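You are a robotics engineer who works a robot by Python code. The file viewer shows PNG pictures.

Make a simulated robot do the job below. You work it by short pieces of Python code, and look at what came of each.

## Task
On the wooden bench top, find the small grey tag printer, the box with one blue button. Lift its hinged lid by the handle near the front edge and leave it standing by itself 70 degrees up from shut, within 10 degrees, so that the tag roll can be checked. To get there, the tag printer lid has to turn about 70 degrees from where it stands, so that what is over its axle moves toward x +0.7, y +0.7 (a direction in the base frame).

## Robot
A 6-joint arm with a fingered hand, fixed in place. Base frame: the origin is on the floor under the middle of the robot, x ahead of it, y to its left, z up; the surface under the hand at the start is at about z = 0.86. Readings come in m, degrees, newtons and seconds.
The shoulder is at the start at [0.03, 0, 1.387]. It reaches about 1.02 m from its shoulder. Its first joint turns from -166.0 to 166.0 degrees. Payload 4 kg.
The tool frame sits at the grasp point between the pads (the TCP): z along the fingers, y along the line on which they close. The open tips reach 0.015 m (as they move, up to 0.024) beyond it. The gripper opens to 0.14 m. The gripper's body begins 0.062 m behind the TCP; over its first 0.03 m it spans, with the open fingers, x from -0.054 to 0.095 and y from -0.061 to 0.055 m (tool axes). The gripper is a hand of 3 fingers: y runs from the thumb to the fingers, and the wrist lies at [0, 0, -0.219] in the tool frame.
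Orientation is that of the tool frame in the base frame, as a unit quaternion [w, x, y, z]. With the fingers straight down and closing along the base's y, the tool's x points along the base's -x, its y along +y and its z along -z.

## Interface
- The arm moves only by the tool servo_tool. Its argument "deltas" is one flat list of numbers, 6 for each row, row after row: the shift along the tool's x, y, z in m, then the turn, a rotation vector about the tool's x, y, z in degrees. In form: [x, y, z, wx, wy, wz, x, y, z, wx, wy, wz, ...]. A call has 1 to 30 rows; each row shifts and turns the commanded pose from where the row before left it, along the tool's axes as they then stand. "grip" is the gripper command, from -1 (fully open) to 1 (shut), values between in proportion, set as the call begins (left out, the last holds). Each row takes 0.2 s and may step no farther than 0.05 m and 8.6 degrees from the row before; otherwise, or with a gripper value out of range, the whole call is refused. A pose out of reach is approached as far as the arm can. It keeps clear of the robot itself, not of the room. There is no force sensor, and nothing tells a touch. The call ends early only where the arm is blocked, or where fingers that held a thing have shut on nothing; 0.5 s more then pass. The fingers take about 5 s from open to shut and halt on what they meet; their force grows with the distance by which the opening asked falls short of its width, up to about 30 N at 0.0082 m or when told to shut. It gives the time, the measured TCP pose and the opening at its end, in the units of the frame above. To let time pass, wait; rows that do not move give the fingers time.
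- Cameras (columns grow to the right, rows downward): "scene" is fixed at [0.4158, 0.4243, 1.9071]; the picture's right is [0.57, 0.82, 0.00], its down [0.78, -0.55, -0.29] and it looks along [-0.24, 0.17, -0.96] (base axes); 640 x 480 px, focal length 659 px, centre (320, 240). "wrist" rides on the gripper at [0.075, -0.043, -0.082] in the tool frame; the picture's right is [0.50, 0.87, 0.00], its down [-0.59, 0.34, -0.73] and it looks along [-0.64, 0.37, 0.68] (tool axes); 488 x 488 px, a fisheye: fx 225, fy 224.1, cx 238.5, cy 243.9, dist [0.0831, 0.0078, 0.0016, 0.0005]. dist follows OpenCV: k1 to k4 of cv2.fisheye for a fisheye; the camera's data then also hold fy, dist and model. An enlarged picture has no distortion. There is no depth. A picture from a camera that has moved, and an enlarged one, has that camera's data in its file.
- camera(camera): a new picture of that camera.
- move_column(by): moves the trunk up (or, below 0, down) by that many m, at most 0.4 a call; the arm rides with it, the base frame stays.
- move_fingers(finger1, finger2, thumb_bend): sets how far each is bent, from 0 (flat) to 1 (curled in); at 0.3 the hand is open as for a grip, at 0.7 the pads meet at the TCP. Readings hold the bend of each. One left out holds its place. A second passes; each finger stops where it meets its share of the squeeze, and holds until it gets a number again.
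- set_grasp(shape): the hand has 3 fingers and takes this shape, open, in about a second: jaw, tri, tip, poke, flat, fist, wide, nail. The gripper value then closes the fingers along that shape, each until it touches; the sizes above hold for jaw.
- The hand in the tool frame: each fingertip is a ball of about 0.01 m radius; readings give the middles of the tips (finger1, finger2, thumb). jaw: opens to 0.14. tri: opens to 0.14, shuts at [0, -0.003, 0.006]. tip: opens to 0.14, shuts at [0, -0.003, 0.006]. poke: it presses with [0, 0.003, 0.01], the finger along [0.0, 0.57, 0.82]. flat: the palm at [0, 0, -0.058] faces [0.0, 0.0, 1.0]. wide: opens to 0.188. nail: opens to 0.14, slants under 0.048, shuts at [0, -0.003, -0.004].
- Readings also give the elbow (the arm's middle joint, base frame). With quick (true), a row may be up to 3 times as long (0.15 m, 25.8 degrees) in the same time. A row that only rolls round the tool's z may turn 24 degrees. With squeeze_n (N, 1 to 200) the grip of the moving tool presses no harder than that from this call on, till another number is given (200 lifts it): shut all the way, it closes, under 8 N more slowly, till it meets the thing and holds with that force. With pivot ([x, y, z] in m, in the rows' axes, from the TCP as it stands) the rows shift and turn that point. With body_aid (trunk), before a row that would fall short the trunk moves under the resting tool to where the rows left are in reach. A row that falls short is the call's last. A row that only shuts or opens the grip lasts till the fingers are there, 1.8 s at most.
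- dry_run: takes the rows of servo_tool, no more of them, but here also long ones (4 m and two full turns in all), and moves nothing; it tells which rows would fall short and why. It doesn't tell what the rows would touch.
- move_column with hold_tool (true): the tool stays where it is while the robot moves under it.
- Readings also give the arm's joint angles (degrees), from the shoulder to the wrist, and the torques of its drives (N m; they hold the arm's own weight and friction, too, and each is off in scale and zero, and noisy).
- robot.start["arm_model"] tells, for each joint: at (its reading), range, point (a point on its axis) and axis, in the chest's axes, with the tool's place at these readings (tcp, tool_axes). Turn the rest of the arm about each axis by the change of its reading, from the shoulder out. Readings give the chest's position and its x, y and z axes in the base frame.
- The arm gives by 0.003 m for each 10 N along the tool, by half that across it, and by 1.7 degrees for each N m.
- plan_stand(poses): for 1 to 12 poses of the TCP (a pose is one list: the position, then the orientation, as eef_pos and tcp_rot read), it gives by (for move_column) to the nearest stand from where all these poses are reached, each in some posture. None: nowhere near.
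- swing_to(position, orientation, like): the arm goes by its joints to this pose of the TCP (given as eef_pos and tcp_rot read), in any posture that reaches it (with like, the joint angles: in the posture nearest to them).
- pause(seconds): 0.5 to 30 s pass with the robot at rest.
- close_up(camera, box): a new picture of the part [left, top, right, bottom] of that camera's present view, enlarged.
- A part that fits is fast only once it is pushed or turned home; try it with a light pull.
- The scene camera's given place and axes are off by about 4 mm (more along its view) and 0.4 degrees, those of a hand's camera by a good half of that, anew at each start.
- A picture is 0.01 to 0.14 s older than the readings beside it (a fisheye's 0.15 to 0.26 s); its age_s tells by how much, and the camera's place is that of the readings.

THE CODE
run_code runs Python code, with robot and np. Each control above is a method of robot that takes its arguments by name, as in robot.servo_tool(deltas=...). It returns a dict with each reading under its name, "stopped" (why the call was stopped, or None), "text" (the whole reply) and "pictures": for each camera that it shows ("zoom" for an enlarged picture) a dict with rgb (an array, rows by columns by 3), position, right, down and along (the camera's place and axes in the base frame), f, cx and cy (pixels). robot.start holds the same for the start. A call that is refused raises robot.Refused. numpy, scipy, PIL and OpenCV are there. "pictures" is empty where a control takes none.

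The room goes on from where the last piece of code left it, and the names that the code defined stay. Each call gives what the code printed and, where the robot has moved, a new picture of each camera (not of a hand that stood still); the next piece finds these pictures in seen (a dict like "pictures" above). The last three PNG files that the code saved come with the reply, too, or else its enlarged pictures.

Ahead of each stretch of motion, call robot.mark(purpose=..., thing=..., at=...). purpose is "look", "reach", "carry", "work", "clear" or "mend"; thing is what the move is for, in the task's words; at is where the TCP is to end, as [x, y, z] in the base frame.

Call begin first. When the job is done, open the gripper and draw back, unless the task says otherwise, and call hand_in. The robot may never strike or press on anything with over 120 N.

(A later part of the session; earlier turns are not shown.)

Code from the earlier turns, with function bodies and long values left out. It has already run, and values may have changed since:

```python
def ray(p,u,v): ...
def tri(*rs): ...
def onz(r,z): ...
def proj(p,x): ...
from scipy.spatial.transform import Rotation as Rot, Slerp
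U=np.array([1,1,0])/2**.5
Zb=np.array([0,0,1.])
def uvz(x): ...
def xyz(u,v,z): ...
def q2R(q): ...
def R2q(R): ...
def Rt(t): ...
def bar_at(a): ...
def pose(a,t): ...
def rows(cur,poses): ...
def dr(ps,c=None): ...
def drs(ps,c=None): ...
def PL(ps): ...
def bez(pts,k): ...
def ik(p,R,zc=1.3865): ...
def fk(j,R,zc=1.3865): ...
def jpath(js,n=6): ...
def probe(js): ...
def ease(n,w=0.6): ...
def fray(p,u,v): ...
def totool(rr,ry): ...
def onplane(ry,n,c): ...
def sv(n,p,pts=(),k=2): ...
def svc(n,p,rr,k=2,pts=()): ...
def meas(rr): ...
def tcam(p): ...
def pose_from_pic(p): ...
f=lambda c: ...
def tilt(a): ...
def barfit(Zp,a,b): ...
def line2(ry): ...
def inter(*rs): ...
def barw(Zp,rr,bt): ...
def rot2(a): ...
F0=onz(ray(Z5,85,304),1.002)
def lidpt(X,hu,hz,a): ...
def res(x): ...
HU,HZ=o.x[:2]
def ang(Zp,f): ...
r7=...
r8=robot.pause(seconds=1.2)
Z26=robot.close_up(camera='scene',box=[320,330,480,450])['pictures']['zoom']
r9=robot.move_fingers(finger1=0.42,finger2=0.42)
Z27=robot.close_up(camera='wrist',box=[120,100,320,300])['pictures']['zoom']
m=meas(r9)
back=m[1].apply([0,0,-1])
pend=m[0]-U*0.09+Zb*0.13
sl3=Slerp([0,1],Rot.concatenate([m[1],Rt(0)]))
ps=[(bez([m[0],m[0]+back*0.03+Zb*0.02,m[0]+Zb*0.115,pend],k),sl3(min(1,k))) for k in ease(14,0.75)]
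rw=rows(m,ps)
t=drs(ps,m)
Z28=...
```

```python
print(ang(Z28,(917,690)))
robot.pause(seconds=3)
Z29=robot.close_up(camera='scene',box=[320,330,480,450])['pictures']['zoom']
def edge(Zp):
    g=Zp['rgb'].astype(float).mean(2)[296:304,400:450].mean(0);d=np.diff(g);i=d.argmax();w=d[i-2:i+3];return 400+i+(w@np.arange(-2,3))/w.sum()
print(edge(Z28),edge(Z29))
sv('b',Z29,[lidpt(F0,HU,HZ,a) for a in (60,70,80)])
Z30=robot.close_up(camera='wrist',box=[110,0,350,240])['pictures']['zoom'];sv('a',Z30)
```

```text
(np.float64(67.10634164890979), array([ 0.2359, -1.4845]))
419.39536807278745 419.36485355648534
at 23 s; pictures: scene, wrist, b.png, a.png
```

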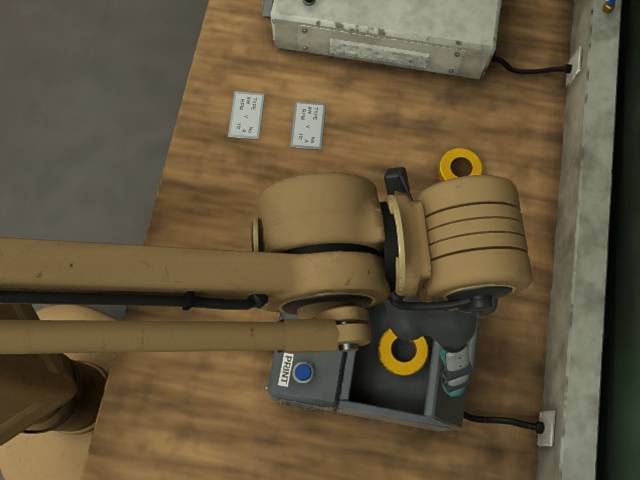

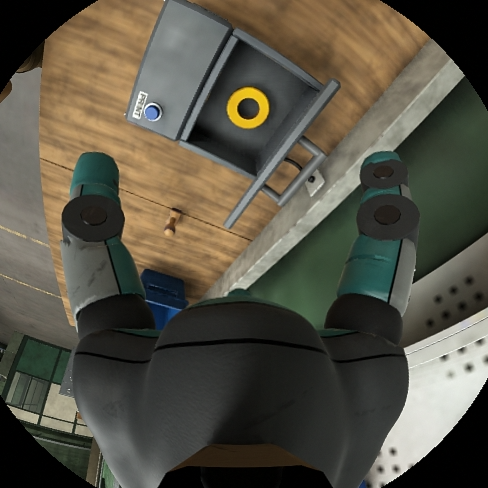

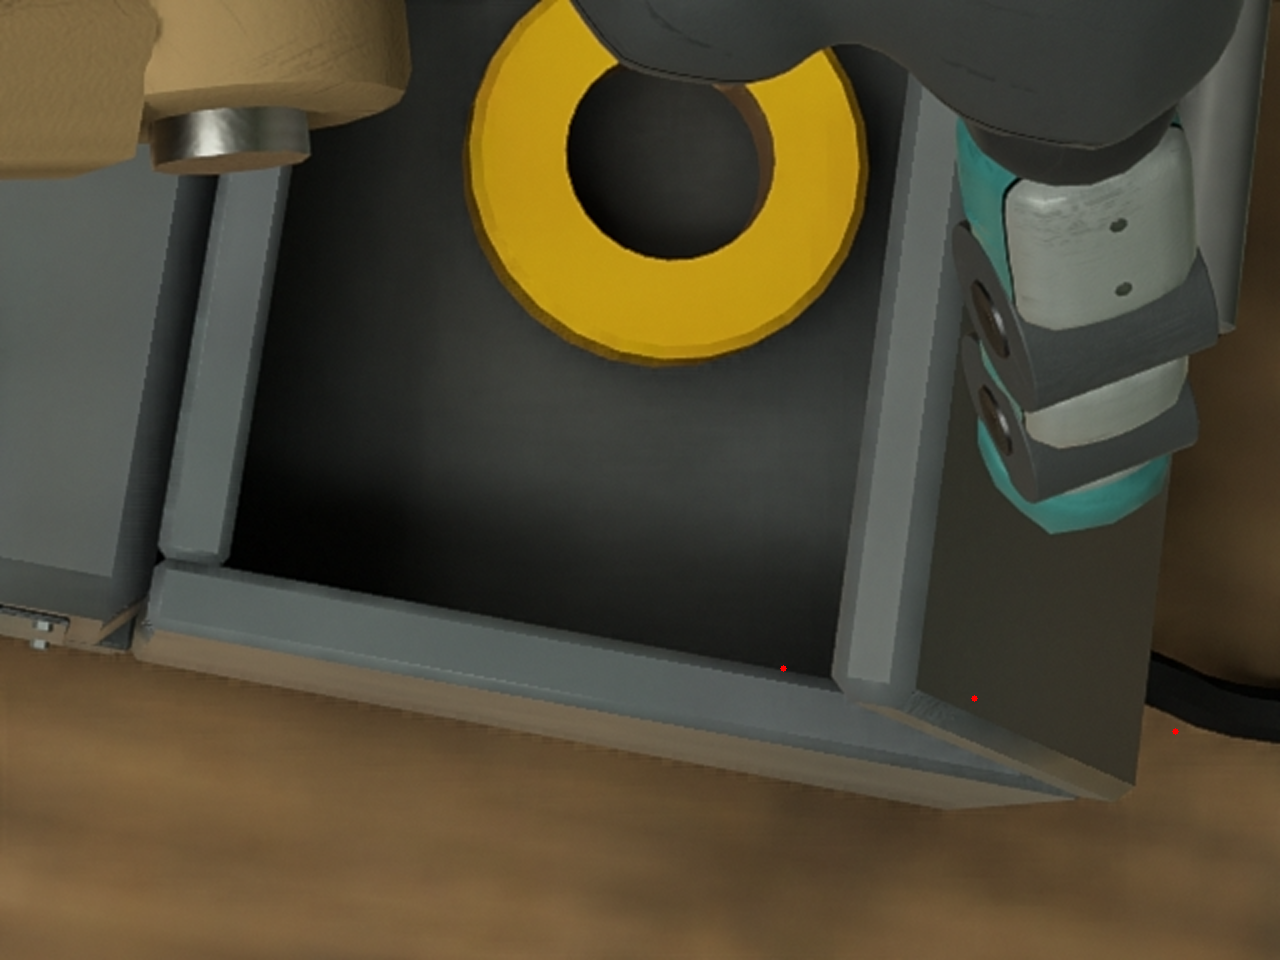

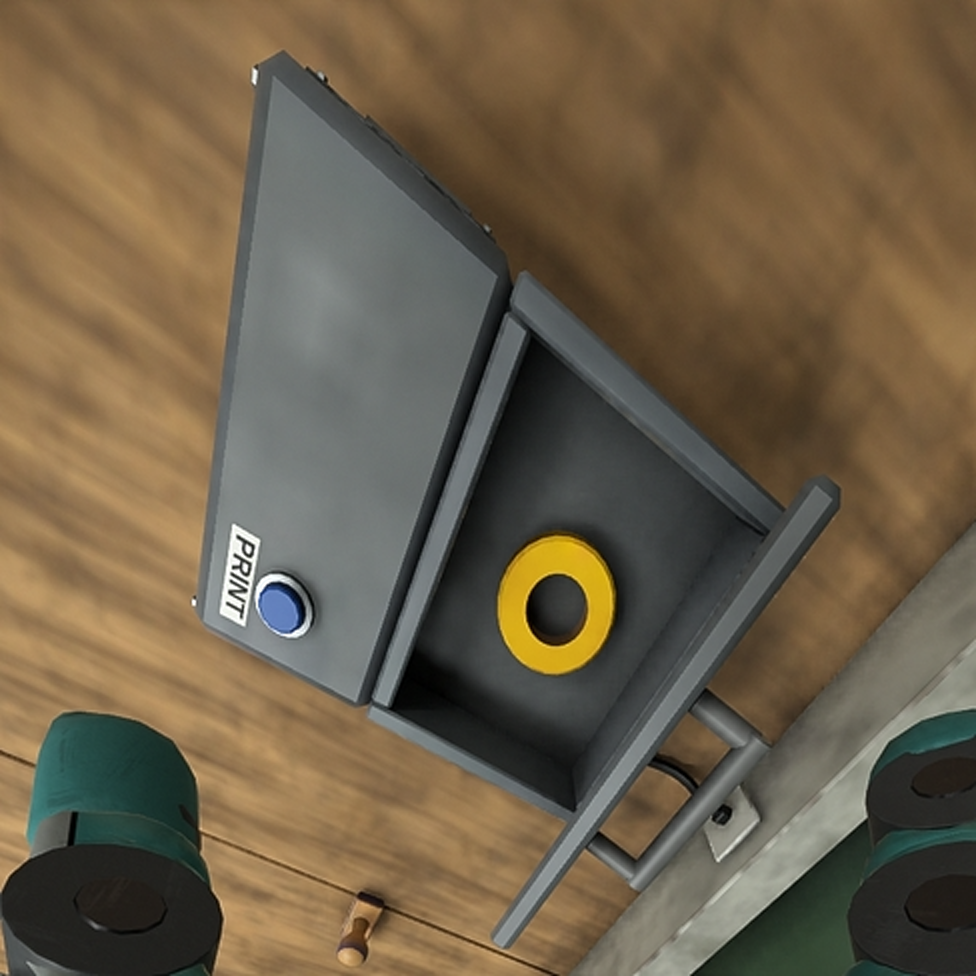

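Request:
hand_in()

```text
Handed in.
```

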